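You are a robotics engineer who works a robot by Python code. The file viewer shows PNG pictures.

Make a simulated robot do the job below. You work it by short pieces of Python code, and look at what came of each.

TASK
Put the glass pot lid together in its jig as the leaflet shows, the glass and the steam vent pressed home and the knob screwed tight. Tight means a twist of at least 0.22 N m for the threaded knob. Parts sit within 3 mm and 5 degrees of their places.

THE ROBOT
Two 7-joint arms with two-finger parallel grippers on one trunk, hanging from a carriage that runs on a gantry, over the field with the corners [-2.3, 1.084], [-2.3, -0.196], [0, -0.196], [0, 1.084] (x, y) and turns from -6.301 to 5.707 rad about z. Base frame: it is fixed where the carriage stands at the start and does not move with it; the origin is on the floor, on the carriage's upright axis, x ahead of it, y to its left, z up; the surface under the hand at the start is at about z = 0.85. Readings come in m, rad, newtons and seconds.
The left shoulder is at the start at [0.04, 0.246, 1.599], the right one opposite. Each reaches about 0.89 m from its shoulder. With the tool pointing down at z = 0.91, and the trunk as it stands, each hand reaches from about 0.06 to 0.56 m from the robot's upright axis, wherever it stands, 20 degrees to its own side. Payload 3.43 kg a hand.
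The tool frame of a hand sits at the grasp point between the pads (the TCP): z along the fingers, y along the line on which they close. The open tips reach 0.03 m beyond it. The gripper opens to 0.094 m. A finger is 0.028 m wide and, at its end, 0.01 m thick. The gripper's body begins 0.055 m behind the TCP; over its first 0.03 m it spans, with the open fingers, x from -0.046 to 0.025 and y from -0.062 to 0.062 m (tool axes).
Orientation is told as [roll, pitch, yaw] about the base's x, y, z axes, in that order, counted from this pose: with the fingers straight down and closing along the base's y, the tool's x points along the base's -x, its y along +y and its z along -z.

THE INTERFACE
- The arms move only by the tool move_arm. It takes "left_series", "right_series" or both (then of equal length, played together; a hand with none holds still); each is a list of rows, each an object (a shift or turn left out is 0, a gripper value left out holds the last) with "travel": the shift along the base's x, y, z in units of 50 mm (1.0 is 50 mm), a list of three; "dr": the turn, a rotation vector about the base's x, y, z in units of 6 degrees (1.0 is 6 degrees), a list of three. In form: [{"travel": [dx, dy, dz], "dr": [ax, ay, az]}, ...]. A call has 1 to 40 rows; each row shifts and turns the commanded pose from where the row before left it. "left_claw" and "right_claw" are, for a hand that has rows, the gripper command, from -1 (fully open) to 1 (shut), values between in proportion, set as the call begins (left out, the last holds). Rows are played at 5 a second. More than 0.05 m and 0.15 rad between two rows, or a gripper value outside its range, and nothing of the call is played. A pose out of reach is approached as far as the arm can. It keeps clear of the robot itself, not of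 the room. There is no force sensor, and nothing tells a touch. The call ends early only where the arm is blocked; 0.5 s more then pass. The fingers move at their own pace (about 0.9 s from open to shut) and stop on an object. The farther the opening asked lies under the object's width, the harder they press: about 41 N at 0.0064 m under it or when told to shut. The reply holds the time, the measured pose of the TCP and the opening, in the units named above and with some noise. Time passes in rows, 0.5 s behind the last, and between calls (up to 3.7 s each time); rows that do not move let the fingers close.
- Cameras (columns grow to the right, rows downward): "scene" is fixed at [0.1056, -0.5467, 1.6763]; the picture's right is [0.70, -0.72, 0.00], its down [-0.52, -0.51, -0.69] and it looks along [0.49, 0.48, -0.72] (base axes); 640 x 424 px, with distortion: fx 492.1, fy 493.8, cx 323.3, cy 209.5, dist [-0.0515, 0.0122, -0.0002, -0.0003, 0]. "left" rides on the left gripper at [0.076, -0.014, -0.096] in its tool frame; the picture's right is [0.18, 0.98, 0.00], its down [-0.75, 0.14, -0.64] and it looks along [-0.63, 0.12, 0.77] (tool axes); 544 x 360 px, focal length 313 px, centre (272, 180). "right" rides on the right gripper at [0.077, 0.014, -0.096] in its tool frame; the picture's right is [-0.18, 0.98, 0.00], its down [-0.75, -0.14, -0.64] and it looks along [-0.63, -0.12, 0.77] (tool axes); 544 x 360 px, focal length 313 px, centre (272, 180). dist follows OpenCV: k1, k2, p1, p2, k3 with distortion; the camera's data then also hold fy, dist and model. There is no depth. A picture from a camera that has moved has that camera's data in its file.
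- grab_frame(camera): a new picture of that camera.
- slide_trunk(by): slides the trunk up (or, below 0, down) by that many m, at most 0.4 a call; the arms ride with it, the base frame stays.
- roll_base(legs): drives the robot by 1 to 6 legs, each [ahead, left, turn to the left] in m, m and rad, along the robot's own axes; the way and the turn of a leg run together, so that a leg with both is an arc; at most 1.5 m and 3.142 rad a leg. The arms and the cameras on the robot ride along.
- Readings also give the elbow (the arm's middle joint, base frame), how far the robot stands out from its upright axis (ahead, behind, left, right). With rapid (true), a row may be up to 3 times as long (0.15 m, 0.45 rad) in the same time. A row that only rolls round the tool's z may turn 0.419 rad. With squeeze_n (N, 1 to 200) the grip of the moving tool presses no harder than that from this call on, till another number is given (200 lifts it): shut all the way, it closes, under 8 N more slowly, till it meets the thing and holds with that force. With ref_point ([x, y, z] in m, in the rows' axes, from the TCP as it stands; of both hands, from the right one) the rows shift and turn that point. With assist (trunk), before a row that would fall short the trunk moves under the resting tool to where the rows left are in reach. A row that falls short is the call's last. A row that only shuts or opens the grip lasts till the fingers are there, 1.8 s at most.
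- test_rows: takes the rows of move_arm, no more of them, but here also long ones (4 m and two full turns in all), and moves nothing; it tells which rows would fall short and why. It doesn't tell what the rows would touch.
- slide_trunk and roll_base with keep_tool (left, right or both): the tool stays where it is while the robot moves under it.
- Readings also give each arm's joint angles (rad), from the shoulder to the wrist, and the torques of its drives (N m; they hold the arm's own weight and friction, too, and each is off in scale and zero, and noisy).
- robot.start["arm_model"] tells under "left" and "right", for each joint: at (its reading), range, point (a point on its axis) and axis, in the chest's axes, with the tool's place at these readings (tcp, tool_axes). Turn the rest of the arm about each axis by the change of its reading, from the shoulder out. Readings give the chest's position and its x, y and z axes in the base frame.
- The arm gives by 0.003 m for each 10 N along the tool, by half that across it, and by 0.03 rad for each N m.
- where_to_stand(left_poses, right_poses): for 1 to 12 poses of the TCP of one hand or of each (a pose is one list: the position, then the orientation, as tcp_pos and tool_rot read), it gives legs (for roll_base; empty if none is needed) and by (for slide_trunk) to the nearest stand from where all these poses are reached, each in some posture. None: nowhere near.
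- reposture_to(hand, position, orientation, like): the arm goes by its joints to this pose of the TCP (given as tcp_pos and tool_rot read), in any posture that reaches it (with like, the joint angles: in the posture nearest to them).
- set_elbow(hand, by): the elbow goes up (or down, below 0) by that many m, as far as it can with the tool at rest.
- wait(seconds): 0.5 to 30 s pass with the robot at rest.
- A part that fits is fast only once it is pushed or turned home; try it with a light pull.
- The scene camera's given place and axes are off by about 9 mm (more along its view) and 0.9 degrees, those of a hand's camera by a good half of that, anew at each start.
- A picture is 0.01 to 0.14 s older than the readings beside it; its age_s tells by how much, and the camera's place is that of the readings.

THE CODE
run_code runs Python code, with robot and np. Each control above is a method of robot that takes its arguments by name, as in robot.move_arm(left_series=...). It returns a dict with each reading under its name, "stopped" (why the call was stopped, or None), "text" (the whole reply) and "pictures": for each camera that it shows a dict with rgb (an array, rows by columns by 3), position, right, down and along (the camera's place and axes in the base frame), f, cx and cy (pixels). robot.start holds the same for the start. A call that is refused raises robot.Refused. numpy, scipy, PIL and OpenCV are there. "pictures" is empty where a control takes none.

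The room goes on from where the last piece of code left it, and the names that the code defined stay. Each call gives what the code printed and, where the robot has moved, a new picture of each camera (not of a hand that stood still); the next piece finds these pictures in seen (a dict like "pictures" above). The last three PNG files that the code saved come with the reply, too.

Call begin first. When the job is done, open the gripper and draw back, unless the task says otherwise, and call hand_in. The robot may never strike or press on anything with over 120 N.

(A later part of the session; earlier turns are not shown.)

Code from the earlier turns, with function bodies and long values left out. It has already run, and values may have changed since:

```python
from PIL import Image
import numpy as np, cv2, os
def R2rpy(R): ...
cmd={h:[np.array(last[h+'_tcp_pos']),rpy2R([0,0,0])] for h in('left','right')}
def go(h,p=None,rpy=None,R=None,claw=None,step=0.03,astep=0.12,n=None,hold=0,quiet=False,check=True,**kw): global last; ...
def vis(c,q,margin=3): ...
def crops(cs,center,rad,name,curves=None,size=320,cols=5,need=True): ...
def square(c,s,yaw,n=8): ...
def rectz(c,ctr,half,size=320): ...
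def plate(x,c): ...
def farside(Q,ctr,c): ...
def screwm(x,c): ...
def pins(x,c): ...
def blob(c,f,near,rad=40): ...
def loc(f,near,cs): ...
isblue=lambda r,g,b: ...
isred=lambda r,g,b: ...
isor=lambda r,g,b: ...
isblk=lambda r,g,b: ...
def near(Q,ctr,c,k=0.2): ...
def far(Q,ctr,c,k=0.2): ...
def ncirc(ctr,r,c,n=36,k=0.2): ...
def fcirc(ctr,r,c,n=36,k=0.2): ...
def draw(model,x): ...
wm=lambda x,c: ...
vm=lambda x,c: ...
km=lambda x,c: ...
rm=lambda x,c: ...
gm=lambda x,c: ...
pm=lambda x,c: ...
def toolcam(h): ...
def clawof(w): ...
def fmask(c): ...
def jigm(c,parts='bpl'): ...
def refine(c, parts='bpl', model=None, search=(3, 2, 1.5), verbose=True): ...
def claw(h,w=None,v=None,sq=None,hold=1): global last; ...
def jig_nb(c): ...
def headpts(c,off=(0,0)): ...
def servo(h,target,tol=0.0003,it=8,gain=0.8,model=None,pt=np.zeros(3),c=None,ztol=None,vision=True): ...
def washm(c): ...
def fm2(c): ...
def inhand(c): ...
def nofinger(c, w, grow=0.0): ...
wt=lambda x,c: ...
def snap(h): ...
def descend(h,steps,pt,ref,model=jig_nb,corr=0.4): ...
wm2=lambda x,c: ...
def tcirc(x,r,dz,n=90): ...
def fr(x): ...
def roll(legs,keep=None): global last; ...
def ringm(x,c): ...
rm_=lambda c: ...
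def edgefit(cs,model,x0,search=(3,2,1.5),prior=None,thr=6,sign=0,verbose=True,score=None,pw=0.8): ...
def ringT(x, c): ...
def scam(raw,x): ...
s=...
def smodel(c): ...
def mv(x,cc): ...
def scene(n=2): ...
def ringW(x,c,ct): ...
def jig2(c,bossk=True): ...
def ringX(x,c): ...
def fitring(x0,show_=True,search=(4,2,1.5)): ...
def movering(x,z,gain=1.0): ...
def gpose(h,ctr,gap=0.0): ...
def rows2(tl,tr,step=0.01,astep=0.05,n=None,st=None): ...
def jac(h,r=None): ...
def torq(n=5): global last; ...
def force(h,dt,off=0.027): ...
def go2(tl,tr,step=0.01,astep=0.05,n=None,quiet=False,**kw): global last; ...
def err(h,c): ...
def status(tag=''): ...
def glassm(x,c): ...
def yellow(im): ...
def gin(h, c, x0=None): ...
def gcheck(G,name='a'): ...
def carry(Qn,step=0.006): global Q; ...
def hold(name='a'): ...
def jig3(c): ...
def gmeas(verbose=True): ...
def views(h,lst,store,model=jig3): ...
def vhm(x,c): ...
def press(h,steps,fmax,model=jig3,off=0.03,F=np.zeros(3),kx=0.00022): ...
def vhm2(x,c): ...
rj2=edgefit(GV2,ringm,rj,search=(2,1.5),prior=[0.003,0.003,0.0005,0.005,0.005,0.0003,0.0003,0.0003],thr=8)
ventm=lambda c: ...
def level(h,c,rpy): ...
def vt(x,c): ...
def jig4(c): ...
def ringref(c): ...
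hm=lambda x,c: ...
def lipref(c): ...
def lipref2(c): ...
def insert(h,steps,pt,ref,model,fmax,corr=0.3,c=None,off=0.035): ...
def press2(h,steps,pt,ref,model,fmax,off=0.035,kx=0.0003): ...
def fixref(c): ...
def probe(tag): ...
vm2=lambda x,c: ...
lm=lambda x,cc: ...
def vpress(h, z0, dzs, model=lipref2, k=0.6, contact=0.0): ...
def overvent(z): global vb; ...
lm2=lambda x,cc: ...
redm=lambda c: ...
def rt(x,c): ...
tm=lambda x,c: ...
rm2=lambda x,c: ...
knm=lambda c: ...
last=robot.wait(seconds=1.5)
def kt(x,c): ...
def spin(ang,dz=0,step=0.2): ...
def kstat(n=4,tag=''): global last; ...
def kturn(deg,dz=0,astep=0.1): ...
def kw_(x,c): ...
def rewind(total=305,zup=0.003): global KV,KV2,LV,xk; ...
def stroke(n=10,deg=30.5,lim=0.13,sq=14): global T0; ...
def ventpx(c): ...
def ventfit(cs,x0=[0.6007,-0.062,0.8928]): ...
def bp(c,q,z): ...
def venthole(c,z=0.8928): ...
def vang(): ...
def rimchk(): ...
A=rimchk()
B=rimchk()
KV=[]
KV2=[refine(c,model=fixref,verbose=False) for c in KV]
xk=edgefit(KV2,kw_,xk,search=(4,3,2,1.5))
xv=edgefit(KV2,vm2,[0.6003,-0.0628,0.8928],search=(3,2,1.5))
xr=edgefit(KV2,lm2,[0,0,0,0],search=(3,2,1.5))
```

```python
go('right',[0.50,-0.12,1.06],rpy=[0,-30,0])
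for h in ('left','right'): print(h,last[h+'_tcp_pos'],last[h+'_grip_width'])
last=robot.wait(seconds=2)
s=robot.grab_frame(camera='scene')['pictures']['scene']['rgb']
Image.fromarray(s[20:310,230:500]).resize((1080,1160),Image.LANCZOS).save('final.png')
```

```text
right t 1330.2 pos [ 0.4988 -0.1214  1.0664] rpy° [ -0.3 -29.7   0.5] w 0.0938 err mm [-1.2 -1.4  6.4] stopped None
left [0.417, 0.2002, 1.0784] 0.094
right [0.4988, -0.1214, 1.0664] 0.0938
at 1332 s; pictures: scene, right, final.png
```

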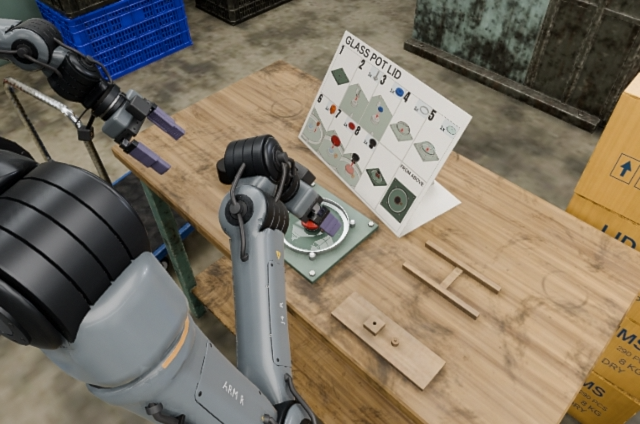

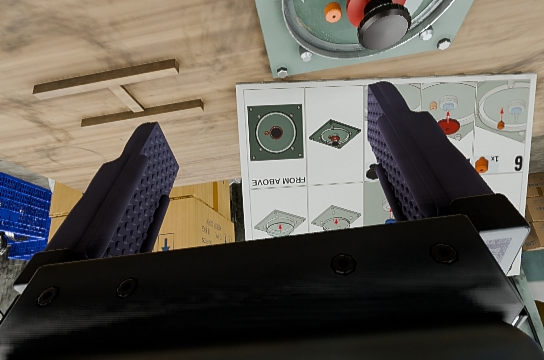

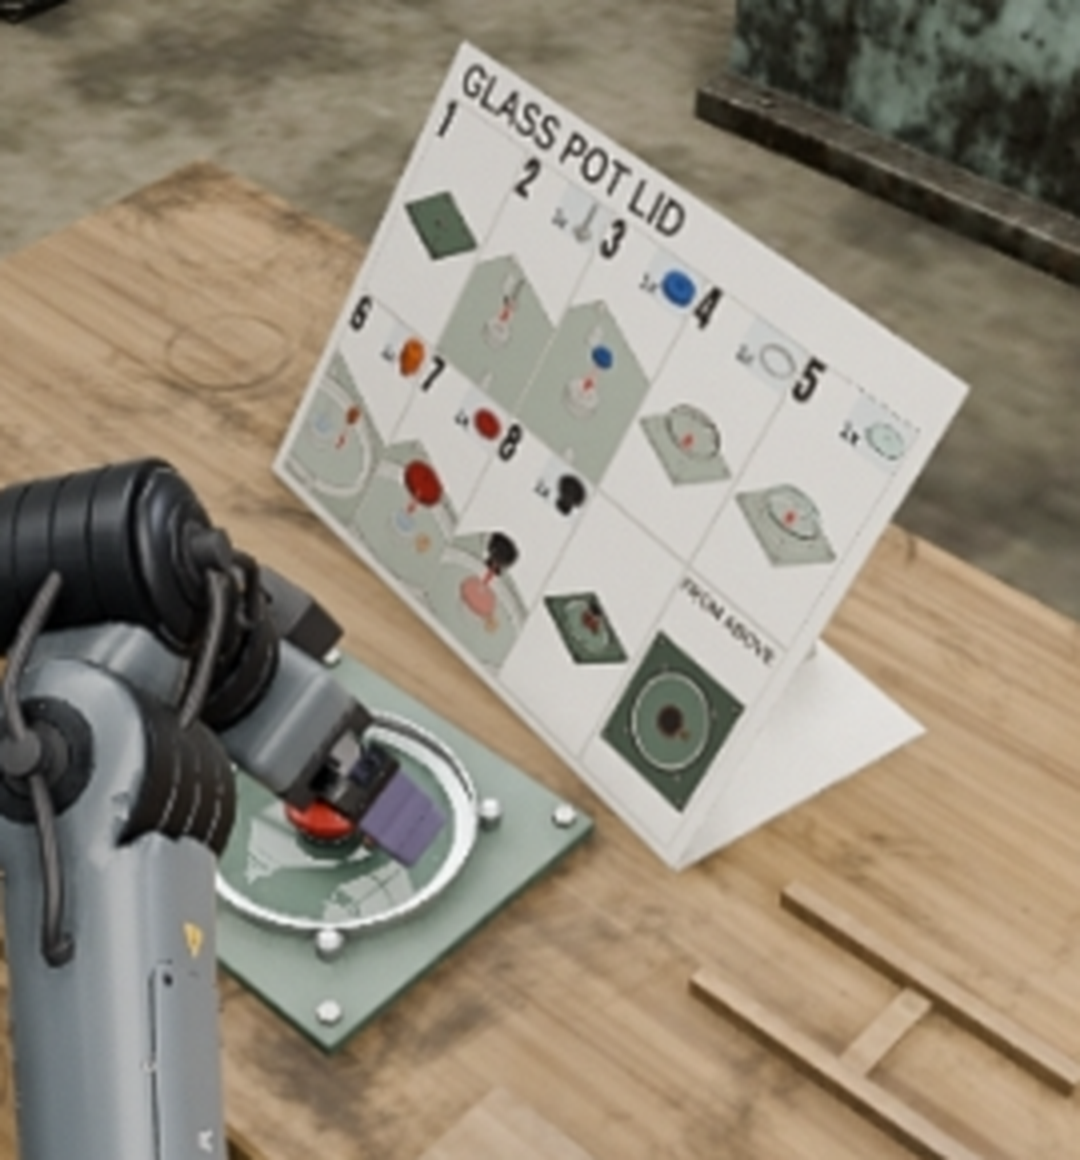

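Request:
hand_in()

```text
Handed in.
```

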